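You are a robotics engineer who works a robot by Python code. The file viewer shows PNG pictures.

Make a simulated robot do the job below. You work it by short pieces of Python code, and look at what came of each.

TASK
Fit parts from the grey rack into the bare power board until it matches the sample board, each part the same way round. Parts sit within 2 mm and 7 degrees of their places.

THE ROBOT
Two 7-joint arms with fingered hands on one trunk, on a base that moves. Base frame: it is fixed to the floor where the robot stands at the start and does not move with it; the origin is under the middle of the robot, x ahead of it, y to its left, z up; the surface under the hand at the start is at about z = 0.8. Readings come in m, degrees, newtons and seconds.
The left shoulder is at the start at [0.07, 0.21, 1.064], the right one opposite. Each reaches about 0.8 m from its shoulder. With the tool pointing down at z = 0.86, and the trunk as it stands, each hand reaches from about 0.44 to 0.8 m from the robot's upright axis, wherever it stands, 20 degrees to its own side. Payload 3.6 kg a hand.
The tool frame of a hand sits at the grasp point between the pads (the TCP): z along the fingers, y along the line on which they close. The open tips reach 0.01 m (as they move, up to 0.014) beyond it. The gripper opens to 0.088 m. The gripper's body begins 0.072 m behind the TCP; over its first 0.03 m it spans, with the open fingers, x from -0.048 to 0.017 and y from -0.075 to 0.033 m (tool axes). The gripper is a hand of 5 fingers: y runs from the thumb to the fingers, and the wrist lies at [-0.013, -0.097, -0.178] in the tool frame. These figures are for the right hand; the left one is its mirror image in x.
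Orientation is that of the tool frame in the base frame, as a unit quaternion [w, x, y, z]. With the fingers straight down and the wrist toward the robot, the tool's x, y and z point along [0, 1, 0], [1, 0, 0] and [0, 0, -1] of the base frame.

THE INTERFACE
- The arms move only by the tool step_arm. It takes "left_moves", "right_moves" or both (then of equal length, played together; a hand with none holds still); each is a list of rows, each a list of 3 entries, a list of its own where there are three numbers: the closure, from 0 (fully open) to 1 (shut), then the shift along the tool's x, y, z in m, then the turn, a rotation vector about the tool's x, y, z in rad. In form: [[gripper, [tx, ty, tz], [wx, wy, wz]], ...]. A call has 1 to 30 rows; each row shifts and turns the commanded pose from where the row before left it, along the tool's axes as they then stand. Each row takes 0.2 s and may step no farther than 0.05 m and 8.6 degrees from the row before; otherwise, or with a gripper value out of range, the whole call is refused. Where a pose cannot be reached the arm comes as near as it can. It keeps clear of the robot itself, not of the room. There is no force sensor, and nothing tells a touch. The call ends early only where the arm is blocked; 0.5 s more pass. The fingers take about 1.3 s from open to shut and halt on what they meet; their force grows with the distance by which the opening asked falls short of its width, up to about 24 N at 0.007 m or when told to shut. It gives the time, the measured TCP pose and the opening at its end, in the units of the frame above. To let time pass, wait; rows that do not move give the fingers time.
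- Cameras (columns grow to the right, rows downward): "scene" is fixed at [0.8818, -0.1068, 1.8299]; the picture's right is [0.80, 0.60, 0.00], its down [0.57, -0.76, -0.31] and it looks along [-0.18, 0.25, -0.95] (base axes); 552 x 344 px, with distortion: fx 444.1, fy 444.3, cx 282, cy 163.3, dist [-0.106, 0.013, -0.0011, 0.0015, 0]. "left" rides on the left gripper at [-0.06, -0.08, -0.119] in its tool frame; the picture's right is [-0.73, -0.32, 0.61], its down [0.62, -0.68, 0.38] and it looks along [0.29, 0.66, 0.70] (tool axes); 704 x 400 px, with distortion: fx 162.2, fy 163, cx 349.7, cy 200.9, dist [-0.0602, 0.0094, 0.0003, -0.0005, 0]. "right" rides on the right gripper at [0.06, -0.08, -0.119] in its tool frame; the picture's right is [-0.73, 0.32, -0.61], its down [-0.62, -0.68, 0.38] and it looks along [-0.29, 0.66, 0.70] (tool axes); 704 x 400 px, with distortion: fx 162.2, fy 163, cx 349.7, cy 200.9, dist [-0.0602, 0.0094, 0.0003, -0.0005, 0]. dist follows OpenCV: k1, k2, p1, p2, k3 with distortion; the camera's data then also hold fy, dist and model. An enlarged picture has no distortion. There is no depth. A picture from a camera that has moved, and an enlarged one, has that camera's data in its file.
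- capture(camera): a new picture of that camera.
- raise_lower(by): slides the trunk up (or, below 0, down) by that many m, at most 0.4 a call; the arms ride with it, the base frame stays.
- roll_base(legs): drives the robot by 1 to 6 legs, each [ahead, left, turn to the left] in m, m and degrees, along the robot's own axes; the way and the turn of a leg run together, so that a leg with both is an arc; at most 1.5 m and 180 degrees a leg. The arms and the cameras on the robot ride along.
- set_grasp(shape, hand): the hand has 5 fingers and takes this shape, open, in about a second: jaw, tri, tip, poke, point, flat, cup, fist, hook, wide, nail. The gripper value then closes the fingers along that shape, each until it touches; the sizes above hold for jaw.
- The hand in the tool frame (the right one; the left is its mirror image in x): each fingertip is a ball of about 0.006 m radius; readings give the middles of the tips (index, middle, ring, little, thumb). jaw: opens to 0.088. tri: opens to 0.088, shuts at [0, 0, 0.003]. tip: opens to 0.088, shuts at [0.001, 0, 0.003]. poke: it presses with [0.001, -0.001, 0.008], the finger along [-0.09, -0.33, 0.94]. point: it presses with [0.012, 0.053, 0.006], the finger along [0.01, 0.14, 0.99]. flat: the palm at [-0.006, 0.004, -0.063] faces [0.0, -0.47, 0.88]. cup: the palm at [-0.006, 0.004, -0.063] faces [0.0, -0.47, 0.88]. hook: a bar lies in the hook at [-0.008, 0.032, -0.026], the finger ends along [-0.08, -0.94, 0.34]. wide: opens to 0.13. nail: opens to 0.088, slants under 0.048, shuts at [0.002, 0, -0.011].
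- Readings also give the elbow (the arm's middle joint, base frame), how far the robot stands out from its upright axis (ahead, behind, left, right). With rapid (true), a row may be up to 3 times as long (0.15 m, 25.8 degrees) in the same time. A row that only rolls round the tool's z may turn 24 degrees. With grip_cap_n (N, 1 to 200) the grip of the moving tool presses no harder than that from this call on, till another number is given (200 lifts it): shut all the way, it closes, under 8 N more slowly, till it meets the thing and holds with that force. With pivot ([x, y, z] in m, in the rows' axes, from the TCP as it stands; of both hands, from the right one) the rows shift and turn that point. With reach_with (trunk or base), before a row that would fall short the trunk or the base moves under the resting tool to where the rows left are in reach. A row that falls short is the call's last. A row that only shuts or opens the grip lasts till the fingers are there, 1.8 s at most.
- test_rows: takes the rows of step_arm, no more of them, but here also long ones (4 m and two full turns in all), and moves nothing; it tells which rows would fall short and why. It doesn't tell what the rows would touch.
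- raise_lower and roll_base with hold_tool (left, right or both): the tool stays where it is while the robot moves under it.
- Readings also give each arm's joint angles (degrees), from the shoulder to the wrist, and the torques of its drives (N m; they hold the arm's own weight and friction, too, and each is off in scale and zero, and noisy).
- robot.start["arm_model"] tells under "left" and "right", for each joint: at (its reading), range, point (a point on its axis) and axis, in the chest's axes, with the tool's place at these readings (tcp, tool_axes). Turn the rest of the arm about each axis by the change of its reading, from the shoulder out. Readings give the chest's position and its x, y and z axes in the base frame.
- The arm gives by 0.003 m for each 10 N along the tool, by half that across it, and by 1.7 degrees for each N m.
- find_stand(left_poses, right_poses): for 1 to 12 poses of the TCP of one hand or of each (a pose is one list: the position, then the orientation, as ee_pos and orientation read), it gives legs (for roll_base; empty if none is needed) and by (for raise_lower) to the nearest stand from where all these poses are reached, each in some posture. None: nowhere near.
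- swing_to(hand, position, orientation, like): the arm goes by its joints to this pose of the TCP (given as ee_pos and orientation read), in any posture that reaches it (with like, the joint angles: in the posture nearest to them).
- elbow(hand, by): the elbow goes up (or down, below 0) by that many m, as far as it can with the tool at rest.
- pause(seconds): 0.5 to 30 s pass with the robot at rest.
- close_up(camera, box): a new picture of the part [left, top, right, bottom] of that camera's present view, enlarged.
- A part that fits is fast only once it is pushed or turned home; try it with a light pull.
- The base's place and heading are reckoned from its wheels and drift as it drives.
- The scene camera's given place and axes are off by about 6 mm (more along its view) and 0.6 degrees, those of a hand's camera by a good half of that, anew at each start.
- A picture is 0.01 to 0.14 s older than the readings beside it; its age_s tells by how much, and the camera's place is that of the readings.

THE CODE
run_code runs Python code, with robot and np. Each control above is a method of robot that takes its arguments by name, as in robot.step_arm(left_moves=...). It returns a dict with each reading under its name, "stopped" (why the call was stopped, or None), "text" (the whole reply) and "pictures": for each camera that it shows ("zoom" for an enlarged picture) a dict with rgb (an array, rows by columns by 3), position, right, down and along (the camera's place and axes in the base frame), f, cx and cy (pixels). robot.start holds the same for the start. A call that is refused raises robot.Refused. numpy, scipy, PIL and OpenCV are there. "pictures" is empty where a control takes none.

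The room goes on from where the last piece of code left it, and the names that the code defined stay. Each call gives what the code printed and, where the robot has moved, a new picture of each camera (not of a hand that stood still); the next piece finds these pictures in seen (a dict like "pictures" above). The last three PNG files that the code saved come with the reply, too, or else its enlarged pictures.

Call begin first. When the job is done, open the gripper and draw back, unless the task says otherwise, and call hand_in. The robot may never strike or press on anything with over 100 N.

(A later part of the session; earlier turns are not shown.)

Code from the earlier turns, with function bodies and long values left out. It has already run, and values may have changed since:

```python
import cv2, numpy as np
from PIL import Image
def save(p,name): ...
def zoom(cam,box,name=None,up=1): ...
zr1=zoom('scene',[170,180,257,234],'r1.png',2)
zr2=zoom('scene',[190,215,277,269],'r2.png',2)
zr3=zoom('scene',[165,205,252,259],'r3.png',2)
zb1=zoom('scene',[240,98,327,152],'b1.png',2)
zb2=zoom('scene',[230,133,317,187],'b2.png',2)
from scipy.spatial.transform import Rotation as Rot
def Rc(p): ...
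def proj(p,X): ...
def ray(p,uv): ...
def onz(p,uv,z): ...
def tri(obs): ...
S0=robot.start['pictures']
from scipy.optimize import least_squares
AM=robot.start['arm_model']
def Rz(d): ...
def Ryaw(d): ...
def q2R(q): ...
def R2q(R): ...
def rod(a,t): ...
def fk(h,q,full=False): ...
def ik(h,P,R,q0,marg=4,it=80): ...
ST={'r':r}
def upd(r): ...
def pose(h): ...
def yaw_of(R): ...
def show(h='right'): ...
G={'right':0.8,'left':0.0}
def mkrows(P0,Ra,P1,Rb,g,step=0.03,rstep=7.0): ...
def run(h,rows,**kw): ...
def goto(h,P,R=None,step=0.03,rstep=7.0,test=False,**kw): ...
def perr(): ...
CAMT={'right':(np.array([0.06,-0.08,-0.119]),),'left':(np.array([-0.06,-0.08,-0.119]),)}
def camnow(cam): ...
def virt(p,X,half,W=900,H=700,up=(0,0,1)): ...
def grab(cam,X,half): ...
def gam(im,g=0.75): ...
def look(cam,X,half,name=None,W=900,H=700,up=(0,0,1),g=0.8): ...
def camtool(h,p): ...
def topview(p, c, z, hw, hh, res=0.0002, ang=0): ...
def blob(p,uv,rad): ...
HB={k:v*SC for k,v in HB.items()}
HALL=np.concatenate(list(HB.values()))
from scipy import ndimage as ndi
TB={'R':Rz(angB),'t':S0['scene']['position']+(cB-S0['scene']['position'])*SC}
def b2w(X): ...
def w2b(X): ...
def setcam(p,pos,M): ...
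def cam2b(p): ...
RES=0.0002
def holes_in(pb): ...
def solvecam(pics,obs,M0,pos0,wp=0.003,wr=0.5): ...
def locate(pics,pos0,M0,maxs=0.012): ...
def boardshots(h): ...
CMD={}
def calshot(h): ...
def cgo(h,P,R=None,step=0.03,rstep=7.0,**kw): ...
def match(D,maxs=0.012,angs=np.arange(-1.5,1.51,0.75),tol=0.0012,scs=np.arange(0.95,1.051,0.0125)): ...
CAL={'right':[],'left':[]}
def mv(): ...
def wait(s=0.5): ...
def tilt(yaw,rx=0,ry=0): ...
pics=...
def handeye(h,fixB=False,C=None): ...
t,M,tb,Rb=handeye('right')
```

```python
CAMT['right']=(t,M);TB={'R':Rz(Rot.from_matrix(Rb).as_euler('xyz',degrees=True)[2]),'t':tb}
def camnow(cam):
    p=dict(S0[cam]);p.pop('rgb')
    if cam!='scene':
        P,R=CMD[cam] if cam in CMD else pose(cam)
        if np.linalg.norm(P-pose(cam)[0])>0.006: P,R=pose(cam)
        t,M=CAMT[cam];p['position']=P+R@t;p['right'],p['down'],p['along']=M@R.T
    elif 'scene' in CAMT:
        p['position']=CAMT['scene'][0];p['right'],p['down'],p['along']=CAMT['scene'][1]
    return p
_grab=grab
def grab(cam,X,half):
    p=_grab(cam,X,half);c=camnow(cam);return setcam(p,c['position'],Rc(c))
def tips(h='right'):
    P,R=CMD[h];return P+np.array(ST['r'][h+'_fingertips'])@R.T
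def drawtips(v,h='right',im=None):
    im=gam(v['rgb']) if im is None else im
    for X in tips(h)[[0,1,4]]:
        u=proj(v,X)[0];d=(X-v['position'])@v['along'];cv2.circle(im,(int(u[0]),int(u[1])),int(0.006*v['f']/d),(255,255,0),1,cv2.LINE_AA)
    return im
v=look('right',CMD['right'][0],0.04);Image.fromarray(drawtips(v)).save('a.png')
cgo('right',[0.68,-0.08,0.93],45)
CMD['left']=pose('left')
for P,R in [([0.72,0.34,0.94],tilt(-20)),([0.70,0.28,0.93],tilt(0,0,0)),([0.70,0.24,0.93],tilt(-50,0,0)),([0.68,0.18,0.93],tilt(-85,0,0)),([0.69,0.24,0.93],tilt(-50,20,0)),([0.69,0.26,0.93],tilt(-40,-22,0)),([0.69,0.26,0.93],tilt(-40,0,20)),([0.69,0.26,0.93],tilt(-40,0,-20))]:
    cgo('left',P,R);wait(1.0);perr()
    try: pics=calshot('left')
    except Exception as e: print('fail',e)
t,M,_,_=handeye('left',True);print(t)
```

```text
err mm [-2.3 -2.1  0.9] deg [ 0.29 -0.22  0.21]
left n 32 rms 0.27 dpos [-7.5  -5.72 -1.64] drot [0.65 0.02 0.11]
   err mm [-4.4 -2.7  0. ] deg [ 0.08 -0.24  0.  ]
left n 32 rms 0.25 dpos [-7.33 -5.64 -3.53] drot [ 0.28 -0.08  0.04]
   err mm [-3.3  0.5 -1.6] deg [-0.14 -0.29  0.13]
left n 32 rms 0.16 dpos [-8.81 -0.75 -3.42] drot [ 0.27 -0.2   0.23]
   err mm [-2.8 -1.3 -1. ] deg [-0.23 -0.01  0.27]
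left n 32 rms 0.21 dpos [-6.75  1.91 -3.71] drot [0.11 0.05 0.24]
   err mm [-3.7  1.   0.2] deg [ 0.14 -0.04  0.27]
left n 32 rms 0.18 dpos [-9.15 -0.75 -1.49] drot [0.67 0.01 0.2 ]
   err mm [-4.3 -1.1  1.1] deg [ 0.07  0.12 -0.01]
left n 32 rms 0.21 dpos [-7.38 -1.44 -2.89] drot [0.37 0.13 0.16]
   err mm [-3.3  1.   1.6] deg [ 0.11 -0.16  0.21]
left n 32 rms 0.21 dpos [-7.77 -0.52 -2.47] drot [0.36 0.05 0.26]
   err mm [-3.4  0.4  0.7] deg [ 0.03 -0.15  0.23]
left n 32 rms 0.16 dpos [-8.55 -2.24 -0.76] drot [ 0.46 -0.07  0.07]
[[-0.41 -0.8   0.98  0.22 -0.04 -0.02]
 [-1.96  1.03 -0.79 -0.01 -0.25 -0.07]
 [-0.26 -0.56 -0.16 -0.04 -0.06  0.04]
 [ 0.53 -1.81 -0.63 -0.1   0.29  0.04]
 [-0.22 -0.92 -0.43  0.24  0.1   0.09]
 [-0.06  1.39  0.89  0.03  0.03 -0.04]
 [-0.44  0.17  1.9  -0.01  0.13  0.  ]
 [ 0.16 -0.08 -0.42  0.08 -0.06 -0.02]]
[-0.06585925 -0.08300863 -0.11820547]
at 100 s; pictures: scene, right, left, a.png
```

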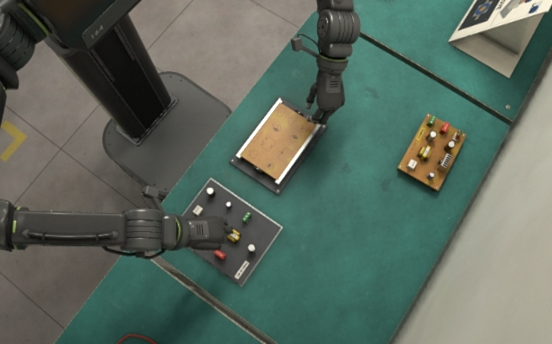

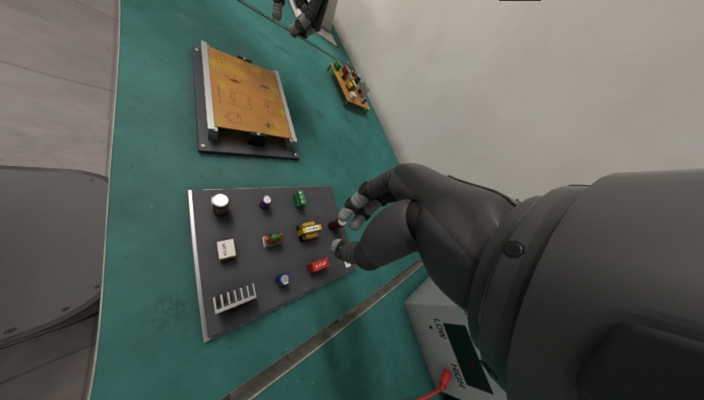

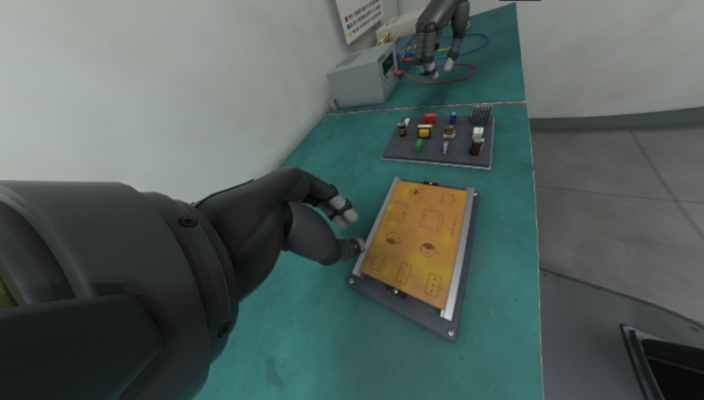

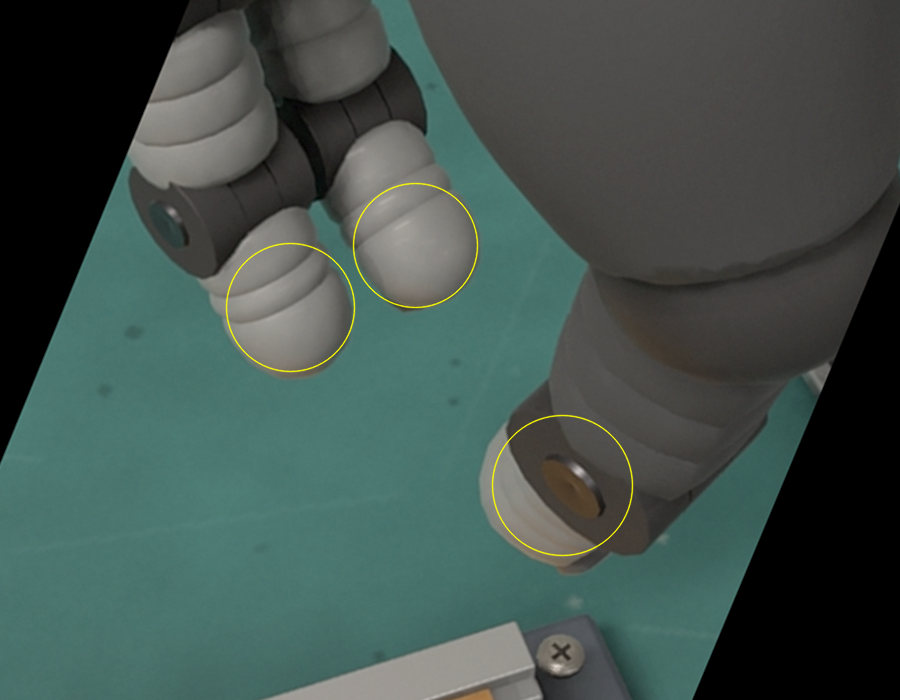

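```python
CAMT['left']=(t,M)
NOM={'J1':[(-38,71.62),(-38,64),(-38,56.38)],'C1':[(-2,75.25),(-2,52.75)],'L1':[(30.5,69),(39.5,69),(30.5,59),(39.5,59)],'C3':[(-22,27.75),(-22,20.25)],'C2':[(28,27.75),(28,20.25)],
'T1':[(-26,-12),(-26,-17),(-26,-22),(-26,-27),(-26,-32),(-6,-17),(-6,-22),(-6,-27)],'K1':[(-35,-58),(-35,-70),(-25,-58),(-25,-62)],'Q1':[(29.5,-9),(25,-19.46),(25,-22),(25,-24.54),(29.5,-35)],'C4':[(19.5,-66),(24.5,-66)]}
NOM={k:np.c_[np.array(v)/1e3,np.zeros(len(v))] for k,v in NOM.items()}
N=np.concatenate([NOM[k] for k in HB]);
s=least_squares(lambda x:((N@Rz(x[2]).T*(1+x[3])+[x[0],x[1],0])-HALL)[:,:2].ravel()*1e3,np.zeros(4));print(s.x,np.abs(s.fun).max(),s.fun.std())
TB={'R':TB['R']@Rz(s.x[2]),'t':b2w([s.x[0],s.x[1],0])[0]}
HB={k:NOM[k] for k in HB};HALL=N;print(TB['t'],Rot.from_matrix(TB['R']).as_euler('xyz',degrees=True))
pb=cam2b(zb1);pos0=pb['position']+w2b([0.6437,0.1995,0.8178])[0]*-1
pos,M,rms,n,obs=locate([zb1,zb2],pos0,Rc(pb));print(rms,n,b2w(pos),np.degrees(Rot.from_matrix(M.T@Rc(pb)).as_rotvec()))
CAMT['scene']=(b2w(pos)[0],M@TB['R'].T)
def fixs(p): return setcam(p,*CAMT['scene'])
cgo('left',[0.70,0.40,0.96],-20)
RK={}
def rackshots(tag):
    wait(1.0);RK[tag]={k:look('right',X,0.032,W=520,H=520) for k,X in PR.items()}
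PR={}
for k,(p,uv,z) in {'capA':(zr1,(514,141),0.845),'K1':(zr1,(360,385),0.83),'L1':(zr1,(575,538),0.835),'J1':(zr1,(968,463),0.833),'T1':(zr2,(551,250),0.84),'C1':(zr2,(382,492),0.833),'C4':(zr2,(150,329),0.835),'capB':(zr2,(781,411),0.845),'Q1':(zr3,(232,275),0.848)}.items():
    PR[k]=onz(fixs(p),[(uv[0]/2,uv[1]/2)],z)[0];PR[k][2]=(z+0.815)/2;print(k,np.round(PR[k],4))
cgo('right',[0.70,0.02,0.91],90);rackshots('a')
def sheet(vs,name,cols=2,g=0.65,labels=None):
    ims=[gam(v['rgb'],g) if isinstance(v,dict) else v for v in vs]
    while len(ims)%cols: ims.append(np.zeros_like(ims[0]))
    Image.fromarray(np.vstack([np.hstack(ims[i:i+cols]) for i in range(0,len(ims),cols)])).save(name)
sheet(list(RK['a'].values()),'a.png',3)
```

```text
[-0.000485    0.00028806 -0.0803765  -0.00044641] 0.13329731993230037 0.04369144772136177
[0.64606624 0.1929362  0.83015787] [0.         0.         1.85662718]
0.04528776564718322 32 [[ 0.88362909 -0.11443071  1.84279141]] [-1.38787807e-02  1.58823738e-04 -2.12698708e-01]
capA [ 0.5965 -0.0075  0.83  ]
K1 [ 0.5988 -0.059   0.8225]
L1 [ 0.6501 -0.0577  0.825 ]
J1 [ 0.699  -0.0038  0.824 ]
T1 [ 0.7017 -0.0553  0.8275]
C1 [ 0.7031 -0.1068  0.824 ]
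C4 [ 0.6516 -0.1091  0.825 ]
capB [ 0.7533 -0.0536  0.83  ]
Q1 [ 0.5999 -0.1098  0.8315]
at 105 s; pictures: scene, right, left, a.png
```

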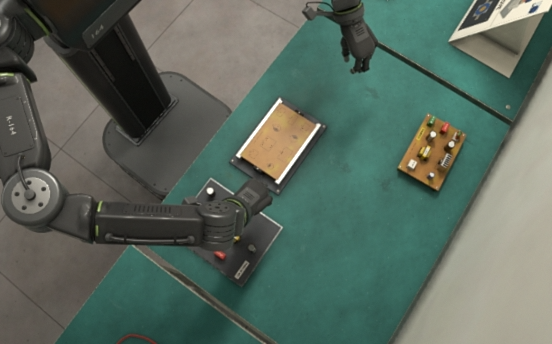

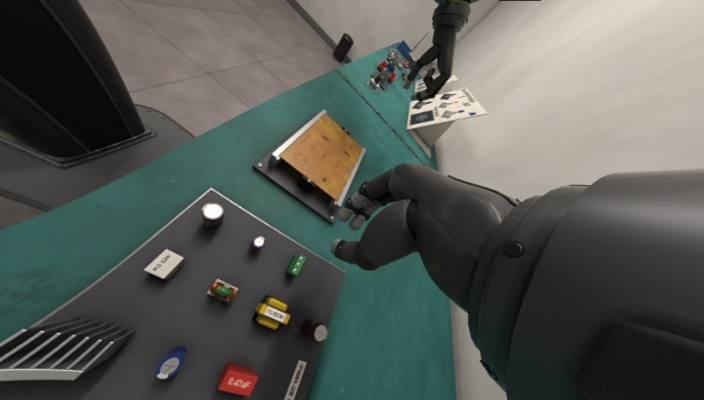

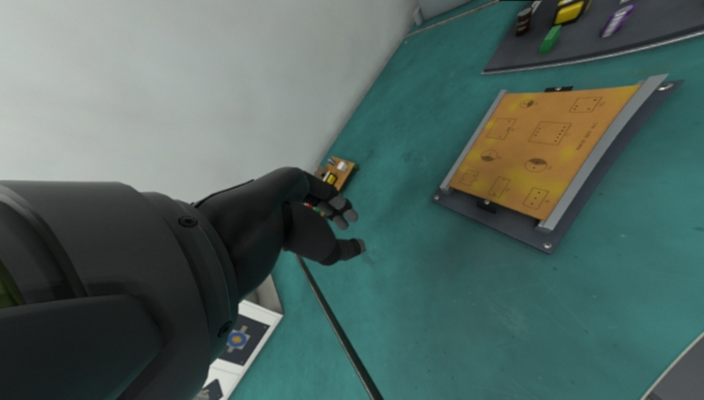

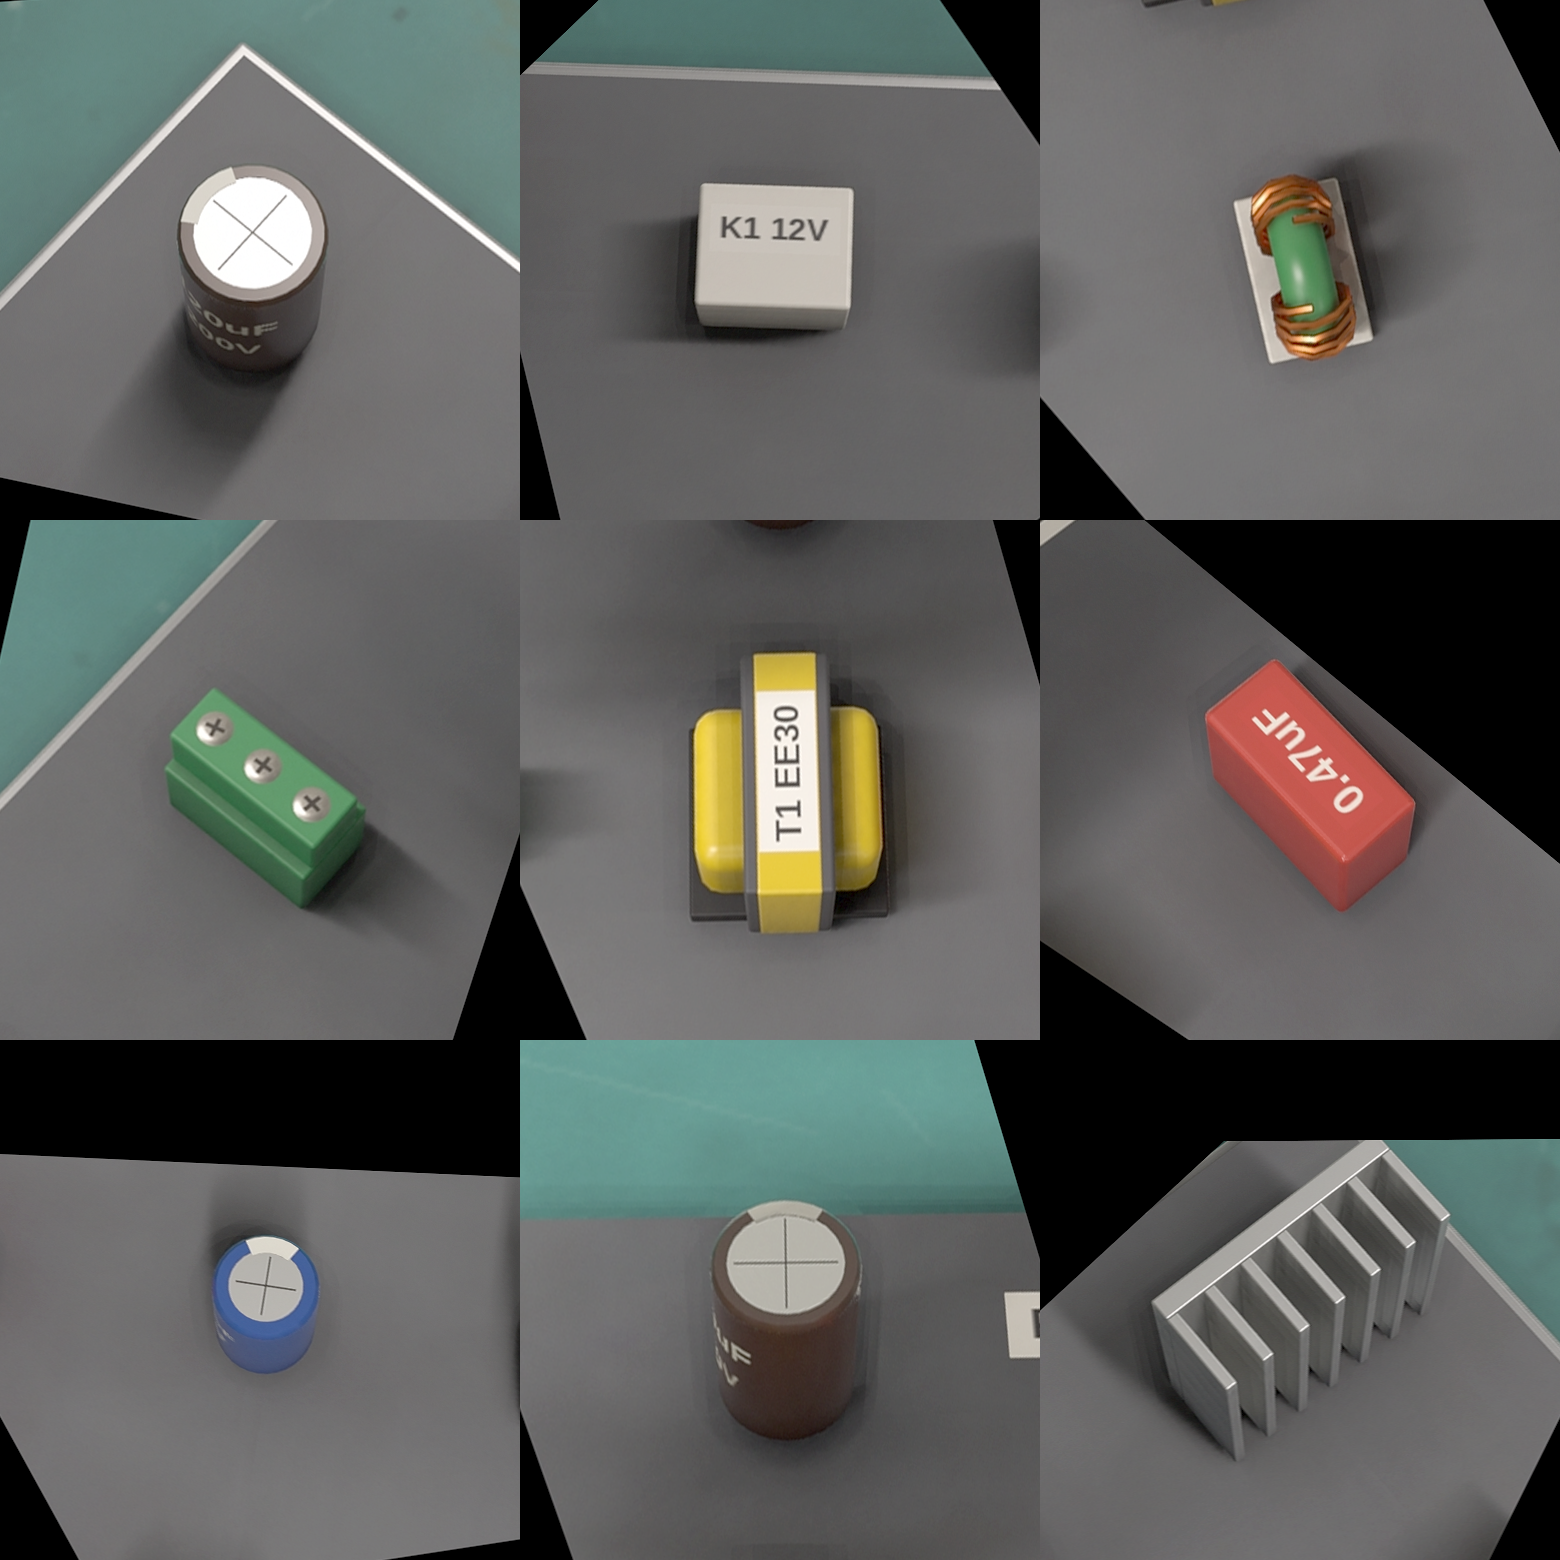

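```python
cgo('right',[0.68,-0.10,0.90],95);rackshots('b');sheet(list(RK['b'].values()),'a.png',3);perr();show()
```

```text
err mm [1.7 0.8 0.2] deg [ 0.36 -0.33 -0.3 ]
right P [ 0.6818 -0.0993  0.9002] yaw 94.70 z [ 0.004  0.004 -1.   ] gap 0.0192 q [80.9, 49.0, -96.9, 71.1, 127.3, -67.4, -85.4] t 107.2
at 107 s; pictures: scene, right, a.png
```

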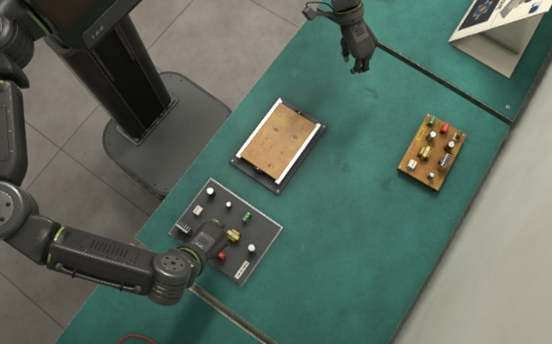

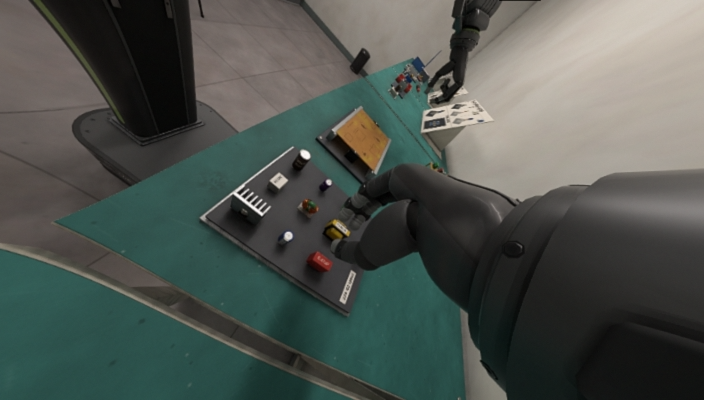

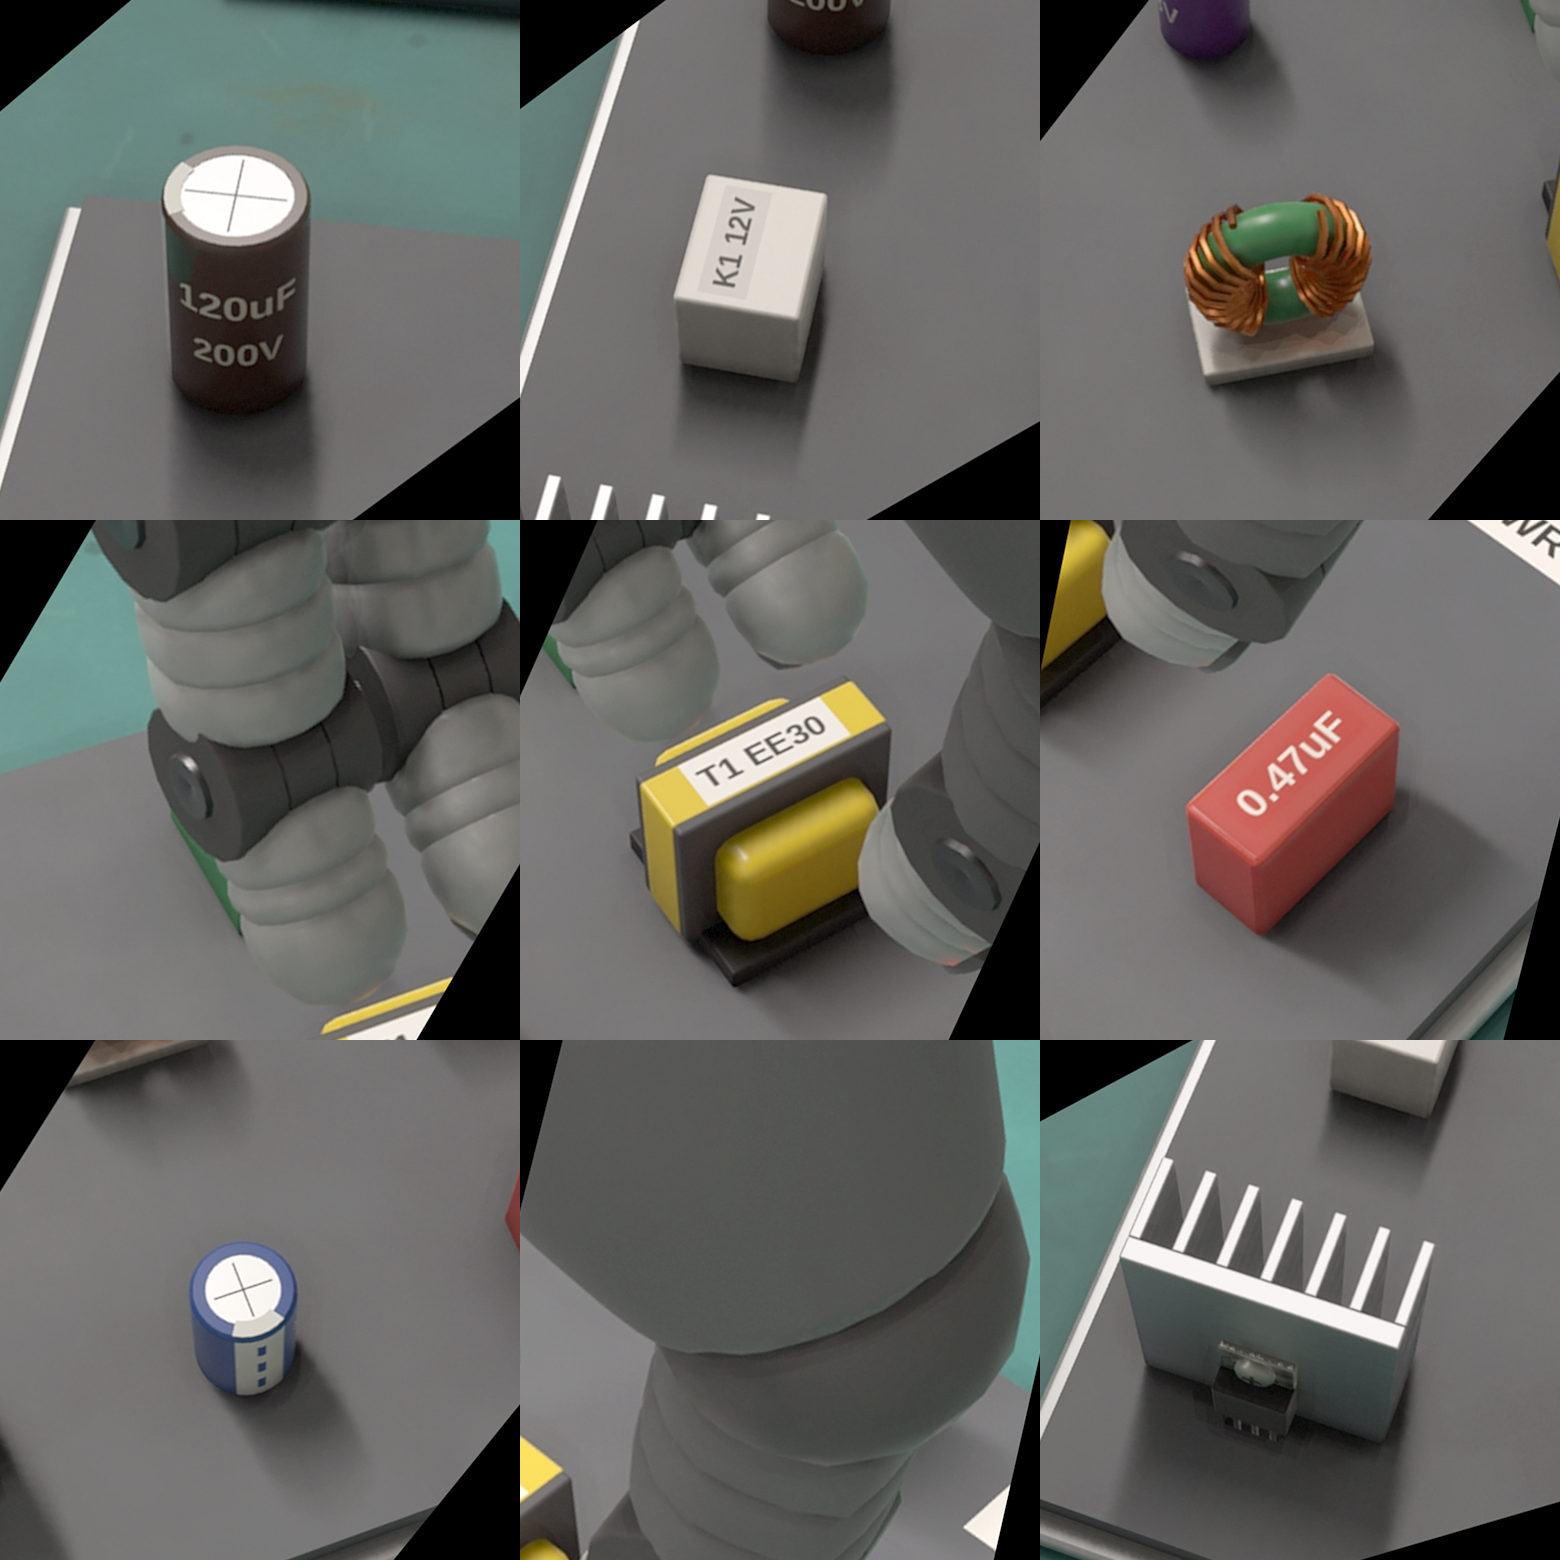

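```python
def T2(k,a,b=None,s=None):
    o=[(RK['a'][k],np.array(a)%520)]
    if b is not None:o.append((RK['b'][k],np.array(b)%520))
    if s is not None:o.append((fixs(s[0]),(np.array(s[1])-0.5)/2))
    X,e=tri(o);print(k,np.round(X*1e3,1),[x.tolist() for x in e]);return X
def rect(Xs):
    Xs=np.array(Xs);a=(Xs[1]-Xs[0]+Xs[2]-Xs[3])/2;b=(Xs[3]-Xs[0]+Xs[2]-Xs[1])/2
    print('  centre',np.round(Xs.mean(0)*1e3,1),'len',np.round([np.linalg.norm(a)*1e3,np.linalg.norm(b)*1e3],1),'ang',np.round([np.degrees(np.arctan2(a[1],a[0])),np.degrees(np.arctan2(b[1],b[0]))],1))
T2('capA',(253,233),(238,196));T2('capA',(253,233),(238,196),(zr1,(514,141)))
rect([T2('K1',(700,183),(674,298)),T2('K1',(695,304),(805,319)),T2('K1',(851,309),(827,193)),T2('K1',(854,188),(707,175))]);T2('K1',(701,327),(797,381))
rect([T2('C1',(1416,801),(1256,866)),T2('C1',(1276,659),(1399,724)),T2('C1',(1205,714),(1331,673)),T2('C1',(1344,860),(1187,807))]);T2('C1',(1342,911),(1196,884))
rect([T2('T1',(821,892),(674,827)),T2('T1',(815,654),(886,720)),T2('T1',(754,654),(852,681)),T2('T1',(757,892),(643,783))]);T2('T1',(888,917),(736,987))
T2('C4',(266,1286),(243,1289));T2('C4',(266,1286),(243,1289),(zr2,(150,329)))
T2('Q1',(1153,1302),(1397,1349));T2('Q1',(1226,1388),(1434,1243));T2('Q1',(1449,1215),(1163,1159))
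T2('L1',(1372,340),(1206,376));T2('L1',(1337,178),(1373,343));T2('L1',(1302,262),(1277,212))
for a,s in zip([(215,728),(262,765),(311,803)],[(992,430),(968,463),(944,497)]):T2('J1',a,None,(zr1,s))
T2('capB',(786,1262),None,(zr2,(781,411)))
```

```text
capA [595.1  -8.2 840.9] [[-6.3, -7.1], [8.7, 3.2]]
capA [594.8  -7.4 839.9] [[-2.9, -10.1], [8.3, 4.2], [-0.8, 1.1]]
K1 [589.4 -69.3 825.3] [[1.2, -8.9], [8.6, 3.4]]
K1 [605.  -68.7 825.8] [[0.9, -5.9], [5.6, 2.1]]
K1 [603.7 -49.8 825. ] [[1.2, -9.0], [8.3, 3.1]]
K1 [588.5 -50.3 824.5] [[1.2, -9.2], [8.4, 3.5]]
  centre [596.6 -59.5 825.2] len [15.4 18.9] ang [ 2.1 93.2]
K1 [604.6 -68.6 810.2] [[1.3, -9.5], [9.3, 3.4]]
C1 [ 689.5 -113.8  830.8] [[2.9, 4.7], [4.2, -3.7]]
C1 [ 714.5 -112.7  831.2] [[1.5, 2.6], [2.2, -2.0]]
C1 [ 714.4 -101.6  830.7] [[2.0, 3.5], [2.9, -2.7]]
C1 [ 689.2 -102.5  830.7] [[3.0, 4.9], [4.3, -3.8]]
  centre [ 701.9 -107.7  830.9] len [25.1 11.2] ang [ 2.4 91.1]
C1 [ 689.1 -102.8  810.3] [[3.2, 5.1], [4.6, -3.9]]
T1 [685.3 -60.2 835.2] [[-0.6, 4.8], [4.3, -2.2]]
T1 [714.7 -59.3 835.7] [[-0.5, 3.5], [3.1, -1.8]]
T1 [714.5 -51.9 835.7] [[-0.6, 4.3], [3.7, -2.2]]
T1 [685.1 -52.8 835.4] [[-0.6, 4.8], [4.3, -2.1]]
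  centre [699.9 -56.1 835.5] len [29.4  7.4] ang [ 1.7 91.2]
T1 [687.7 -69.5 811. ] [[-0.5, 4.0], [3.8, -1.9]]
C4 [ 650.1 -109.4  830.6] [[5.6, 1.7], [5.7, -1.3]]
C4 [ 650.2 -109.3  830.3] [[4.7, 3.0], [6.2, -1.6], [-0.6, 0.4]]
Q1 [ 615.2 -116.4  844.1] [[6.5, -4.2], [7.0, 3.6]]
Q1 [ 614.8 -102.8  844.9] [[7.2, -4.8], [7.5, 3.8]]
Q1 [ 581.1 -104.   843.9] [[7.4, -5.6], [7.9, 4.5]]
L1 [637.7 -65.  812.7] [[0.7, 6.4], [6.7, -0.5]]
L1 [659.2 -64.5 813.7] [[0.6, 6.7], [6.9, -0.8]]
L1 [648.3 -57.8 835.9] [[0.8, 8.1], [8.0, -0.7]]
J1 [698.3   3.5 830.3] [[-4.0, -1.7], [-0.3, 1.6]]
J1 [698.5  -4.  830.5] [[-3.7, -1.8], [-0.4, 1.5]]
J1 [698.9 -11.6 830.6] [[-3.4, -1.8], [-0.4, 1.4]]
capB [752.5 -53.9 840.4] [[-4.6, -0.5], [-0.9, 1.4]]
at 107 s; pictures: none, as the robot has not moved
```

```python
def chest():
    r=ST['r'];return np.array(r['chest position']),np.array(r['chest axes']).T
def fkw(h,q):
    c,A=chest();P,R,pts,axs=fk(h,q,True);return c+A@P,A@R,c+pts@A.T
print(fkw('left',ST['r']['left_joint angles'])[0],pose('left')[0])
def spheres(h,q):
    P,R,pts=fkw(h,q);s=1 if h=='right' else -1
    L=[((0,0,0),0.025),((-0.014*s,0.01,-0.04),0.045),((-0.014*s,-0.03,-0.08),0.05),((-0.013*s,-0.07,-0.135),0.05),((-0.013*s,-0.097,-0.178),0.06),((0.06*s,-0.08,-0.119),0.025)]
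    S=[(P+R@np.array(a),r_) for a,r_ in L]+[(pts[5]+(pts[3]-pts[5])*f_,0.06) for f_ in (0.3,0.6,1.0)]
    return S
def observer(cpos,targets,avoid,q0=None,ntry=8,zmin=0.835):
    h='left';rg=np.array(AM[h]['range']);mid=rg.mean(1);half=(rg[:,1]-rg[:,0])/2;t,M=CAMT[h];res=[]
    rng=np.random.default_rng(0);qn=np.array(ST['r']['left_joint angles'])
    def f(q):
        P,R,pts=fkw(h,q);c=P+R@t;Mw=M@R.T;d=(np.array(targets)-c)@Mw.T;d/=np.linalg.norm(d,axis=1,keepdims=True)
        az=np.degrees(np.arctan2(d[:,0],d[:,2]));el=np.degrees(np.arctan2(d[:,1],d[:,2]))
        S=spheres(h,q)
        r=[(c-cpos)/0.005,np.clip(22-az,0,None)/2,np.clip(az-56,0,None)/2,np.clip(np.abs(el)-40,0,None)/2,[max(0,zmin-(s[0][2]-s[1]))/0.002 for s in S],
           [max(0,a[1]+s[1]-np.linalg.norm(s[0]-a[0]))/0.003 for s in S for a in avoid],((q-mid)/half)**5*3,(q-qn)/100]
        return np.concatenate(r)
    for i in range(ntry):
        s=least_squares(f,np.clip((qn if q0 is None else q0)+(rng.normal(size=7)*35 if i else 0),rg[:,0]+5,rg[:,1]-5),bounds=(rg[:,0]+4,rg[:,1]-4),max_nfev=60)
        res.append((s.cost,s.x))
    res.sort(key=lambda a:a[0])
    for c,q in res[:3]:
        P,R,pts=fkw(h,q);print(round(c,2),np.round(q),'tcp',np.round(P,3),'cam',np.round(P+R@t,3),'wrist',np.round(pts[5],3),'elbow',np.round(pts[3],3))
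    return res[0][1]
avoid=[(b2w([x,y,z])[0],0.085) for x in (-0.04,0.035) for y in (0.064,-0.064) for z in (0.04,0.12)]+[(b2w([-0.12,0.11,0.14])[0],0.06),(b2w([-0.05,0.11,0.14])[0],0.06),(np.array([0.95,0.4,0.83]),0.11)]
qo=observer(np.array([0.70,0.39,0.885]),b2w([[-0.045,0.075,0],[0.045,0.075,0],[-0.035,-0.07,0],[0.03,-0.07,0],[0,0.064,0.04]]),avoid)
print(ST['r']['left_joint angles'])
```

```text
[0.69459026 0.40175714 0.96041514] [0.6959 0.4015 0.959 ]
18.15 [ 67.  19. -99.  18.  -1.  71.  61.] tcp [0.786 0.283 0.86 ] cam [0.688 0.401 0.899] wrist [0.749 0.462 0.949] elbow [0.486 0.429 1.071]
18.15 [ 67.  19. -99.  18.  -1.  71.  61.] tcp [0.786 0.283 0.86 ] cam [0.688 0.401 0.899] wrist [0.749 0.462 0.949] elbow [0.486 0.429 1.071]
18.15 [ 67.  19. -99.  18.  -1.  71.  61.] tcp [0.786 0.283 0.86 ] cam [0.688 0.401 0.899] wrist [0.749 0.462 0.949] elbow [0.486 0.429 1.071]
[95.3, 62.6, -106.5, 105.3, 69.6, -45.0, 32.7]
at 107 s; pictures: none, as the robot has not moved
```

```python
free=np.ones((1000,1400),np.uint8)*0;OX,OY=348,300
free[OY+8:OY+392,OX+8:OX+696]=1
cv2.fillPoly(free,[np.array([(0,175),(190,188),(300,158),(368,203),(374,255),(305,275),(245,312),(205,400),(0,400)])+[OX,OY]],0)
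SDF=ndi.gaussian_filter(ndi.distance_transform_edt(free)-ndi.distance_transform_edt(1-free),2.0)
def observer(cpos,targets,avoid,q0=None,ntry=8,zmin=0.83,wq=100):
    h='left';rg=np.array(AM[h]['range']);mid=rg.mean(1);half=(rg[:,1]-rg[:,0])/2;t,M=CAMT[h];res=[]
    rng=np.random.default_rng(0);qn=np.array(ST['r']['left_joint angles']);AC=np.array([a[0] for a in avoid]);AR=np.array([a[1] for a in avoid])
    def f(q):
        P,R,pts=fkw(h,q);c=P+R@t;Mw=M@R.T;d=(np.array(targets)-c)@Mw.T;d/=np.linalg.norm(d,axis=1,keepdims=True)
        z=np.maximum(d[:,2],0.25);u=349.7+152*d[:,0]/z;v=200.9+152*d[:,1]/z
        sd=ndi.map_coordinates(SDF,[v+OY,u+OX],order=1,mode='nearest')
        S=spheres(h,q);SC_=np.array([s[0] for s in S]);SR=np.array([s[1] for s in S])
        r=[(c-cpos)/[0.01,0.01,0.004],np.clip(15-sd,0,None)/5,np.clip(0.55-d[:,2],0,None)/0.03,np.clip(zmin-(SC_[:,2]-SR),0,None)/0.002,
           np.clip(SR[:,None]+AR[None]-np.linalg.norm(SC_[:,None]-AC[None],axis=2),0,None).ravel()/0.003,((q-mid)/half)**5*3,(q-qn)/wq]
        return np.concatenate(r)
    for i in range(ntry):
        s=least_squares(f,np.clip((qn if q0 is None else q0)+(rng.normal(size=7)*35 if i else 0),rg[:,0]+5,rg[:,1]-5),bounds=(rg[:,0]+4,rg[:,1]-4),max_nfev=50)
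        res.append((s.cost,s.x))
    res.sort(key=lambda a:a[0]);last=-1
    for c,q in res[:4]:
        if abs(c-last)<0.02: continue
        last=c;P,R,pts=fkw(h,q);print(round(c,2),np.round(q),'tcp',np.round(P,3),'cam',np.round(P+R@t,3),'wrist',np.round(pts[5],3),'elbow',np.round(pts[3],3))
    return res[0][1]
TG=b2w([[-0.045,0.075,0],[0.045,0.075,0],[-0.035,-0.07,0],[0.03,-0.07,0],[0,0.064,0.04]])
qs=[]
for c in [[0.69,0.40,0.885],[0.75,0.37,0.885]]:
    qs.append(observer(np.array(c),TG,avoid,ntry=10));print()
```

```text
6.23 [  69.   27. -104.   32.    3.   62.   50.] tcp [0.786 0.308 0.855] cam [0.683 0.424 0.887] wrist [0.736 0.48  0.949] elbow [0.476 0.473 1.083]
6.35 [ 67.  29. -98.  34.  -3.  61.  52.] tcp [0.786 0.309 0.855] cam [0.681 0.424 0.887] wrist [0.733 0.481 0.949] elbow [0.471 0.48  1.08 ]
6.67 [  70.   30. -107.   37.    7.   59.   49.] tcp [0.785 0.311 0.855] cam [0.678 0.424 0.887] wrist [0.73  0.482 0.95 ] elbow [0.473 0.485 1.09 ]
17.44 [  91.   44. -137.   78.  -25.   77.  -68.] tcp [0.552 0.346 0.857] cam [0.678 0.436 0.891] wrist [0.648 0.479 0.976] elbow [0.448 0.555 1.175]

28.92 [  72.   22. -102.   36.  -22.   49.  -16.] tcp [0.84  0.27  0.855] cam [0.796 0.419 0.887] wrist [0.755 0.408 0.977] elbow [0.49  0.447 1.095]
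32.67 [  68.   19. -101.   18.   -3.   72.   50.] tcp [0.791 0.29  0.861] cam [0.698 0.415 0.894] wrist [0.754 0.464 0.959] elbow [0.488 0.43  1.077]
at 107 s; pictures: none, as the robot has not moved
```

```python
qo=qs[0];Po,Ro,_=fkw('left',qo)
cgo('left',CMD['left'][0]+[0.03,0,0.05])
r=upd(robot.swing_to(hand='left',position=[float(x) for x in Po+[0,0,0.14]],orientation=R2q(Ro),like=[float(x) for x in qo]))
CMD['left']=(Po+[0,0,0.14],Ro);show('left')
cgo('left',Po+[0,0,0.04]);wait(0.5);perr();show('left');print(ST['r']['left_elbow'],tips('left'))
```

```text
left P [0.7873 0.3078 0.9949] yaw -88.74 z [ 0.337 -0.494 -0.802] gap 0.016 q [75.1, 42.2, -83.0, 60.1, -25.2, 53.9, 76.3] t 111.1
   err mm [-2.67 -0.62  0.47] deg [ 0.16 -0.01 -0.06]
left P [0.7837 0.3071 0.895 ] yaw -88.61 z [ 0.338 -0.493 -0.802] gap 0.016 q [64.6, 34.7, -80.1, 46.3, -23.0, 57.4, 63.3] t 113.0
[0.4581, 0.505, 1.0874] [[0.78214046 0.29108357 0.89722291]
 [0.79377809 0.2959609  0.9026245 ]
 [0.79035806 0.33985257 0.93437801]
 [0.79600912 0.3456252  0.94106816]
 [0.78743919 0.31887612 0.88426722]]
at 113 s; pictures: scene, left
```

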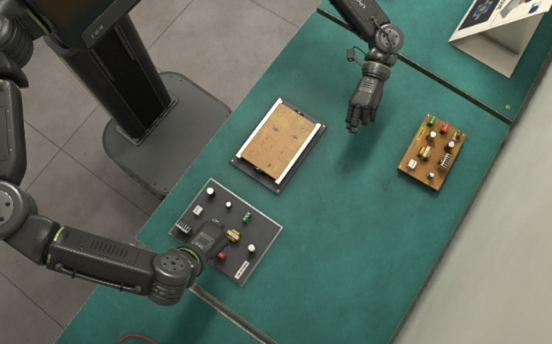

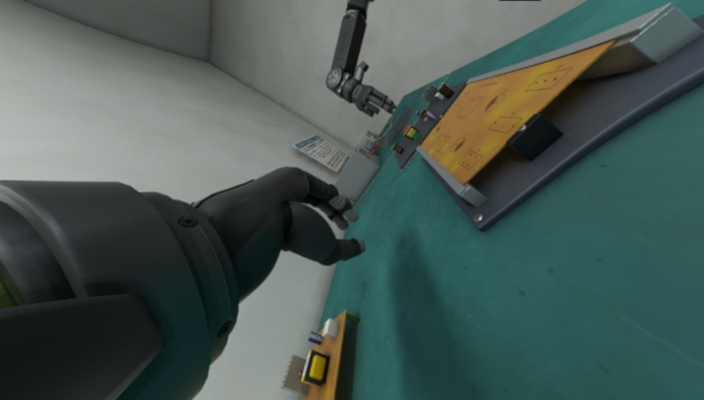

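```python
cgo('left',Po+[0,0,0.003]);wait(1.0)
def closure(gap): return float(np.clip(1-gap/0.088,0,1))
def grip(gap,h='right',**kw):
    G[h]=closure(gap);return upd(robot.step_arm(**{h+'_moves':[[G[h],[0,0,0],[0,0,0]]]},**kw))
PZ=0.8100
PT={'C1':(25.2,11.2,20.5),'K1':(19,15.5,15),'T1':(30,10,25.5),'C4':(12.5,12.5,20),'capA':(18,18,30),'capB':(18,18,30),'Q1':(34,13.6,34),'L1':(22,13,25),'J1':(22.9,12,20.3)}
def sc_on(p,uvs,z): return onz(fixs(p),(np.array(uvs,float)-0.5)/2,z)
c=sc_on(zr2,[(342,427),(456,507),(423,564),(305,479)],PZ+0.0205);print(c.mean(0),c)
grip(0.026)
cgo('right',[0.7025,-0.107,0.875],92);wait(1.0);perr()
v=look('right',[0.7025,-0.107,0.84],0.05,'a.png',g=0.7)
vl=look('left',b2w([0,0.02,0])[0],0.075,'b.png',W=1200,H=600)
pl=[grab('left',b2w([x,y,0])[0],0.032) for x,y in [(-0.028,0.055),(0.025,0.055),(-0.02,-0.035),(0.025,-0.035)]]
pb=cam2b(pl[0]);im,to=topview(pb,(0,0),0,0.105,0.075,RES);Image.fromarray(im).save('c.png');print([len(holes_in(cam2b(p))) for p in pl],[p['f'] for p in pl])
```

```text
[ 0.70267282 -0.10708534  0.8305    ] [[ 0.68945847 -0.10203671  0.8305    ]
 [ 0.71486512 -0.10089597  0.8305    ]
 [ 0.71641341 -0.1122406   0.8305    ]
 [ 0.6899543  -0.1131681   0.8305    ]]
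   err mm [ 0.1  0.9 -0.5] deg [0.11 0.   0.06]
[10, 11, 8, 13] [538.0, 803.0, 982.7, 1235.6]
at 119 s; pictures: scene, right, left, a.png, b.png, c.png
```

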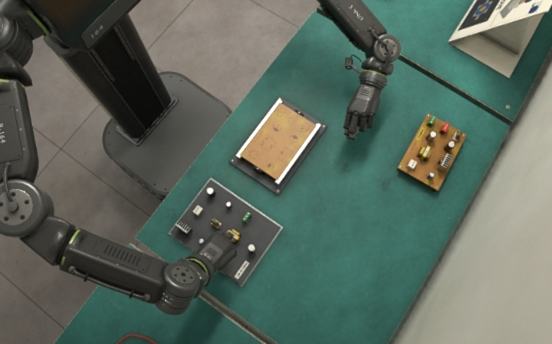

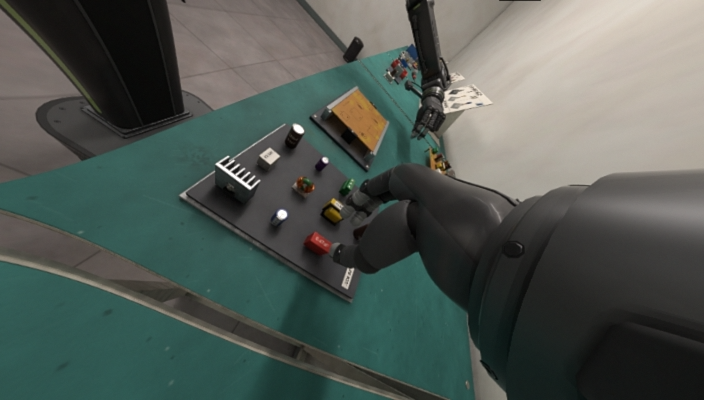

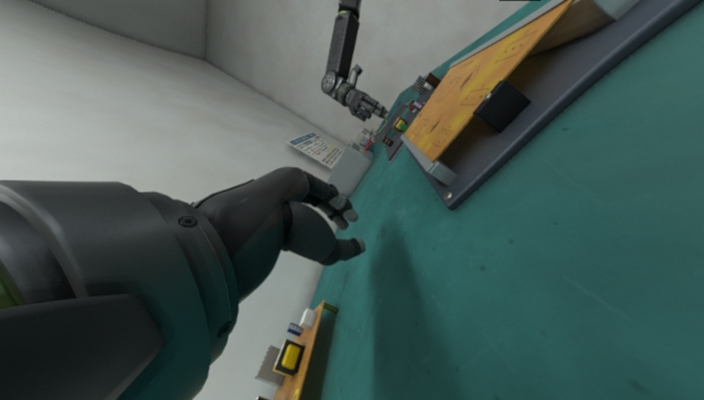

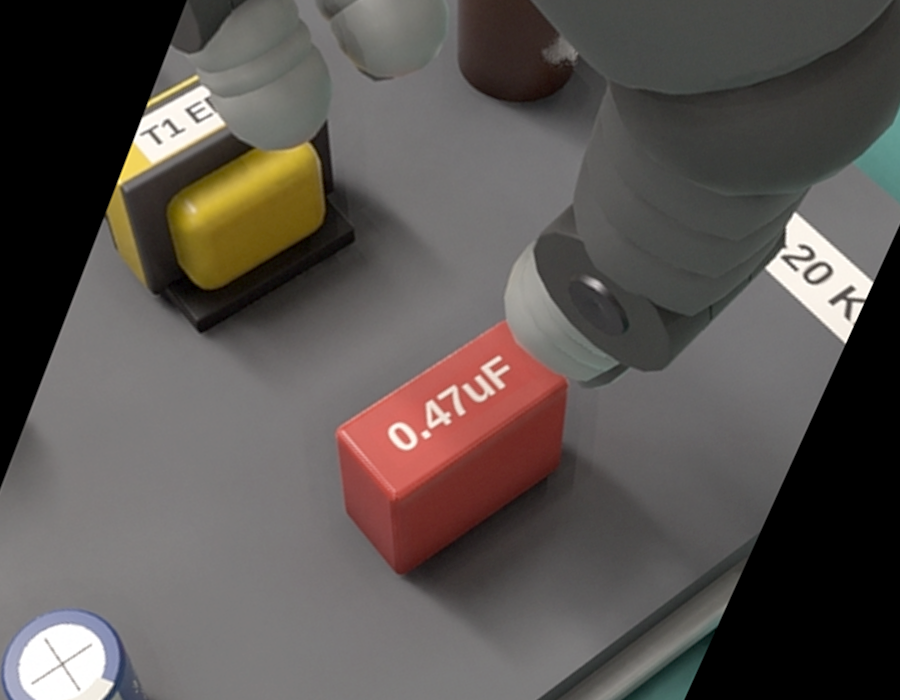

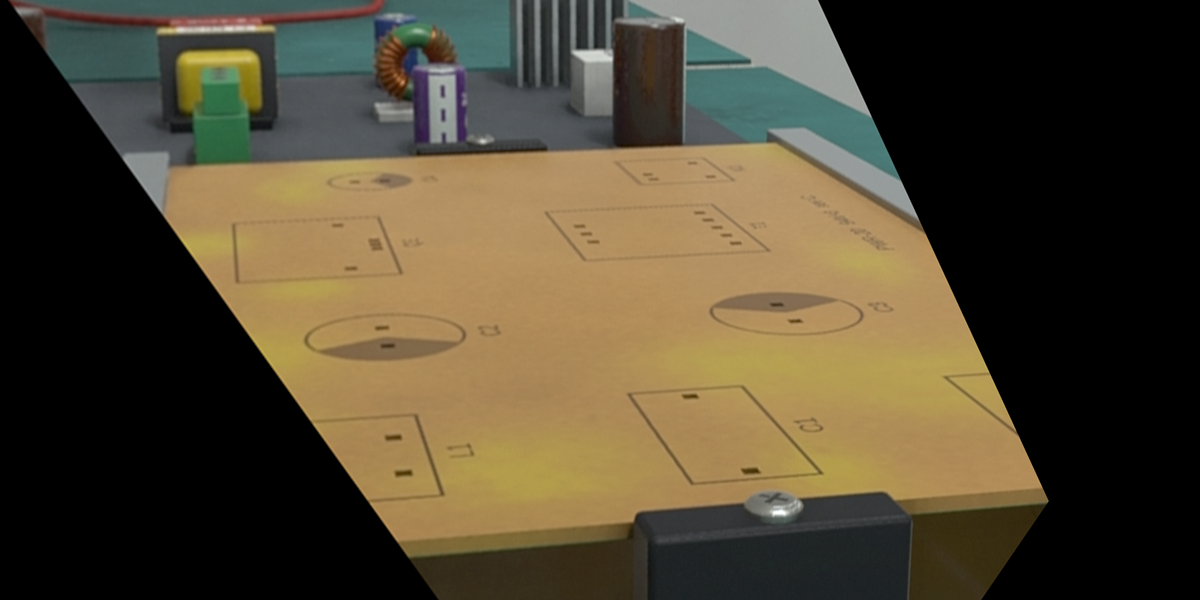

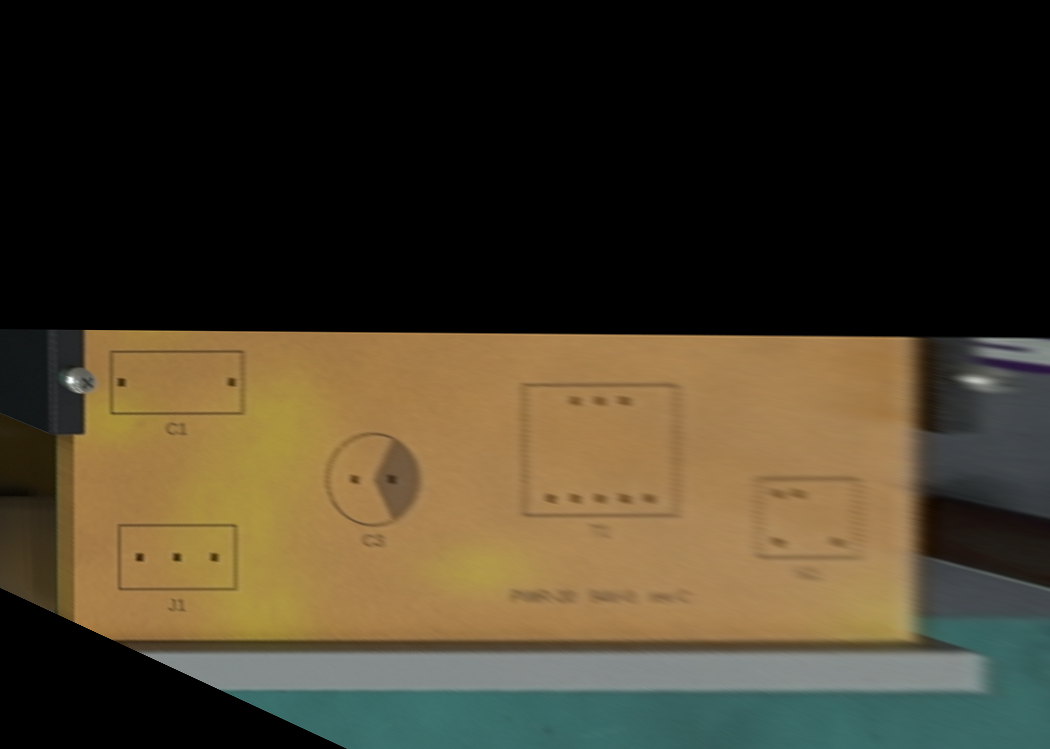

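```python
print(np.round(onz(v,[(336,432),(396,500),(567,384)],PZ+0.0205)*1e3,1),np.round(onz(v,[(346,513),(401,575)],PZ)*1e3,1))
pb=cam2b(pl[0]);pos,M,rms,n,obs=locate(pl,pb['position'],Rc(pb));print(rms,n,(pos-pb['position'])*1e3,np.degrees(Rot.from_matrix(M.T@Rc(pb)).as_rotvec()))
LC={'left':(pos,M)}
print(ST['r']['right_fingertips'],ST['r']['right_finger_gap'])
for k,(x,y) in {'J1':(-38,64),'C1':(-2,64),'L1':(35,64),'K1':(-30,-64)}.items():
    X=b2w([x/1e3,y/1e3,0.02])[0];c,A=chest();q,e=ik('right',A.T@(X-c),A.T@Ryaw(2),[87.5,18.1,-109.8,101.9,43.6,-71.5,98.5],marg=3);print(k,X,np.round(q),e)
```

```text
[[ 689.  -103.6  830.5]
 [ 689.6 -114.8  830.5]
 [ 714.4 -113.9  830.5]] [[ 689.  -103.7  810. ]
 [ 689.8 -114.6  810. ]]
0.36864440446612684 24 [ 1.51940775 -1.57213301  2.05793399] [ 0.13915594  0.02380454 -0.21963866]
[[0.0065, 0.0193, 0.0032], [-0.0071, 0.0187, 0.0039], [-0.0208, -0.0061, -0.0471], [-0.0313, -0.007, -0.0526], [-0.0002, -0.0189, 0.0017]] 0.0274
J1 [0.60601268 0.25567145 0.85015787] [  82.   -1. -112.   92.   42.  -75.  107.] 3.021410771428802e-05
C1 [0.64199378 0.2568378  0.85015787] [  80.   -1. -110.   84.   42.  -72.  100.] 2.3991931542109233e-05
L1 [0.67897436 0.25803655 0.85015787] [  78.   -3. -107.   75.   43.  -68.   93.] 1.8964354756308842e-05
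K1 [0.6181555  0.12799784 0.85015787] [  82.   22. -113.  109.   34.  -72.  103.] 2.5619973902935094e-05
at 119 s; pictures: none, as the robot has not moved
```

```python
cgo('right',[0.7019,-0.1087,0.845],92.3,step=0.015);cgo('right',[0.7019,-0.1087,0.8265],92.3,step=0.008);wait(0.8)
v0=look('right',[0.7019,-0.1087,0.823],0.03,W=700,H=600)
grip(0,grip_cap_n=12);wait(0.5)
print(ST['r']['right_fingertips'],ST['r']['right_finger_gap'])
v1=look('right',[0.7019,-0.1087,0.823],0.03,W=700,H=600)
sheet([v0,v1],'a.png')
```

```text
[[0.0084, 0.008, 0.0039], [-0.0087, 0.0087, 0.0031], [-0.0216, -0.006, -0.0516], [-0.0302, -0.0059, -0.0573], [-0.0003, -0.0116, 0.0017]] 0.0085
at 124 s; pictures: scene, right, a.png
```

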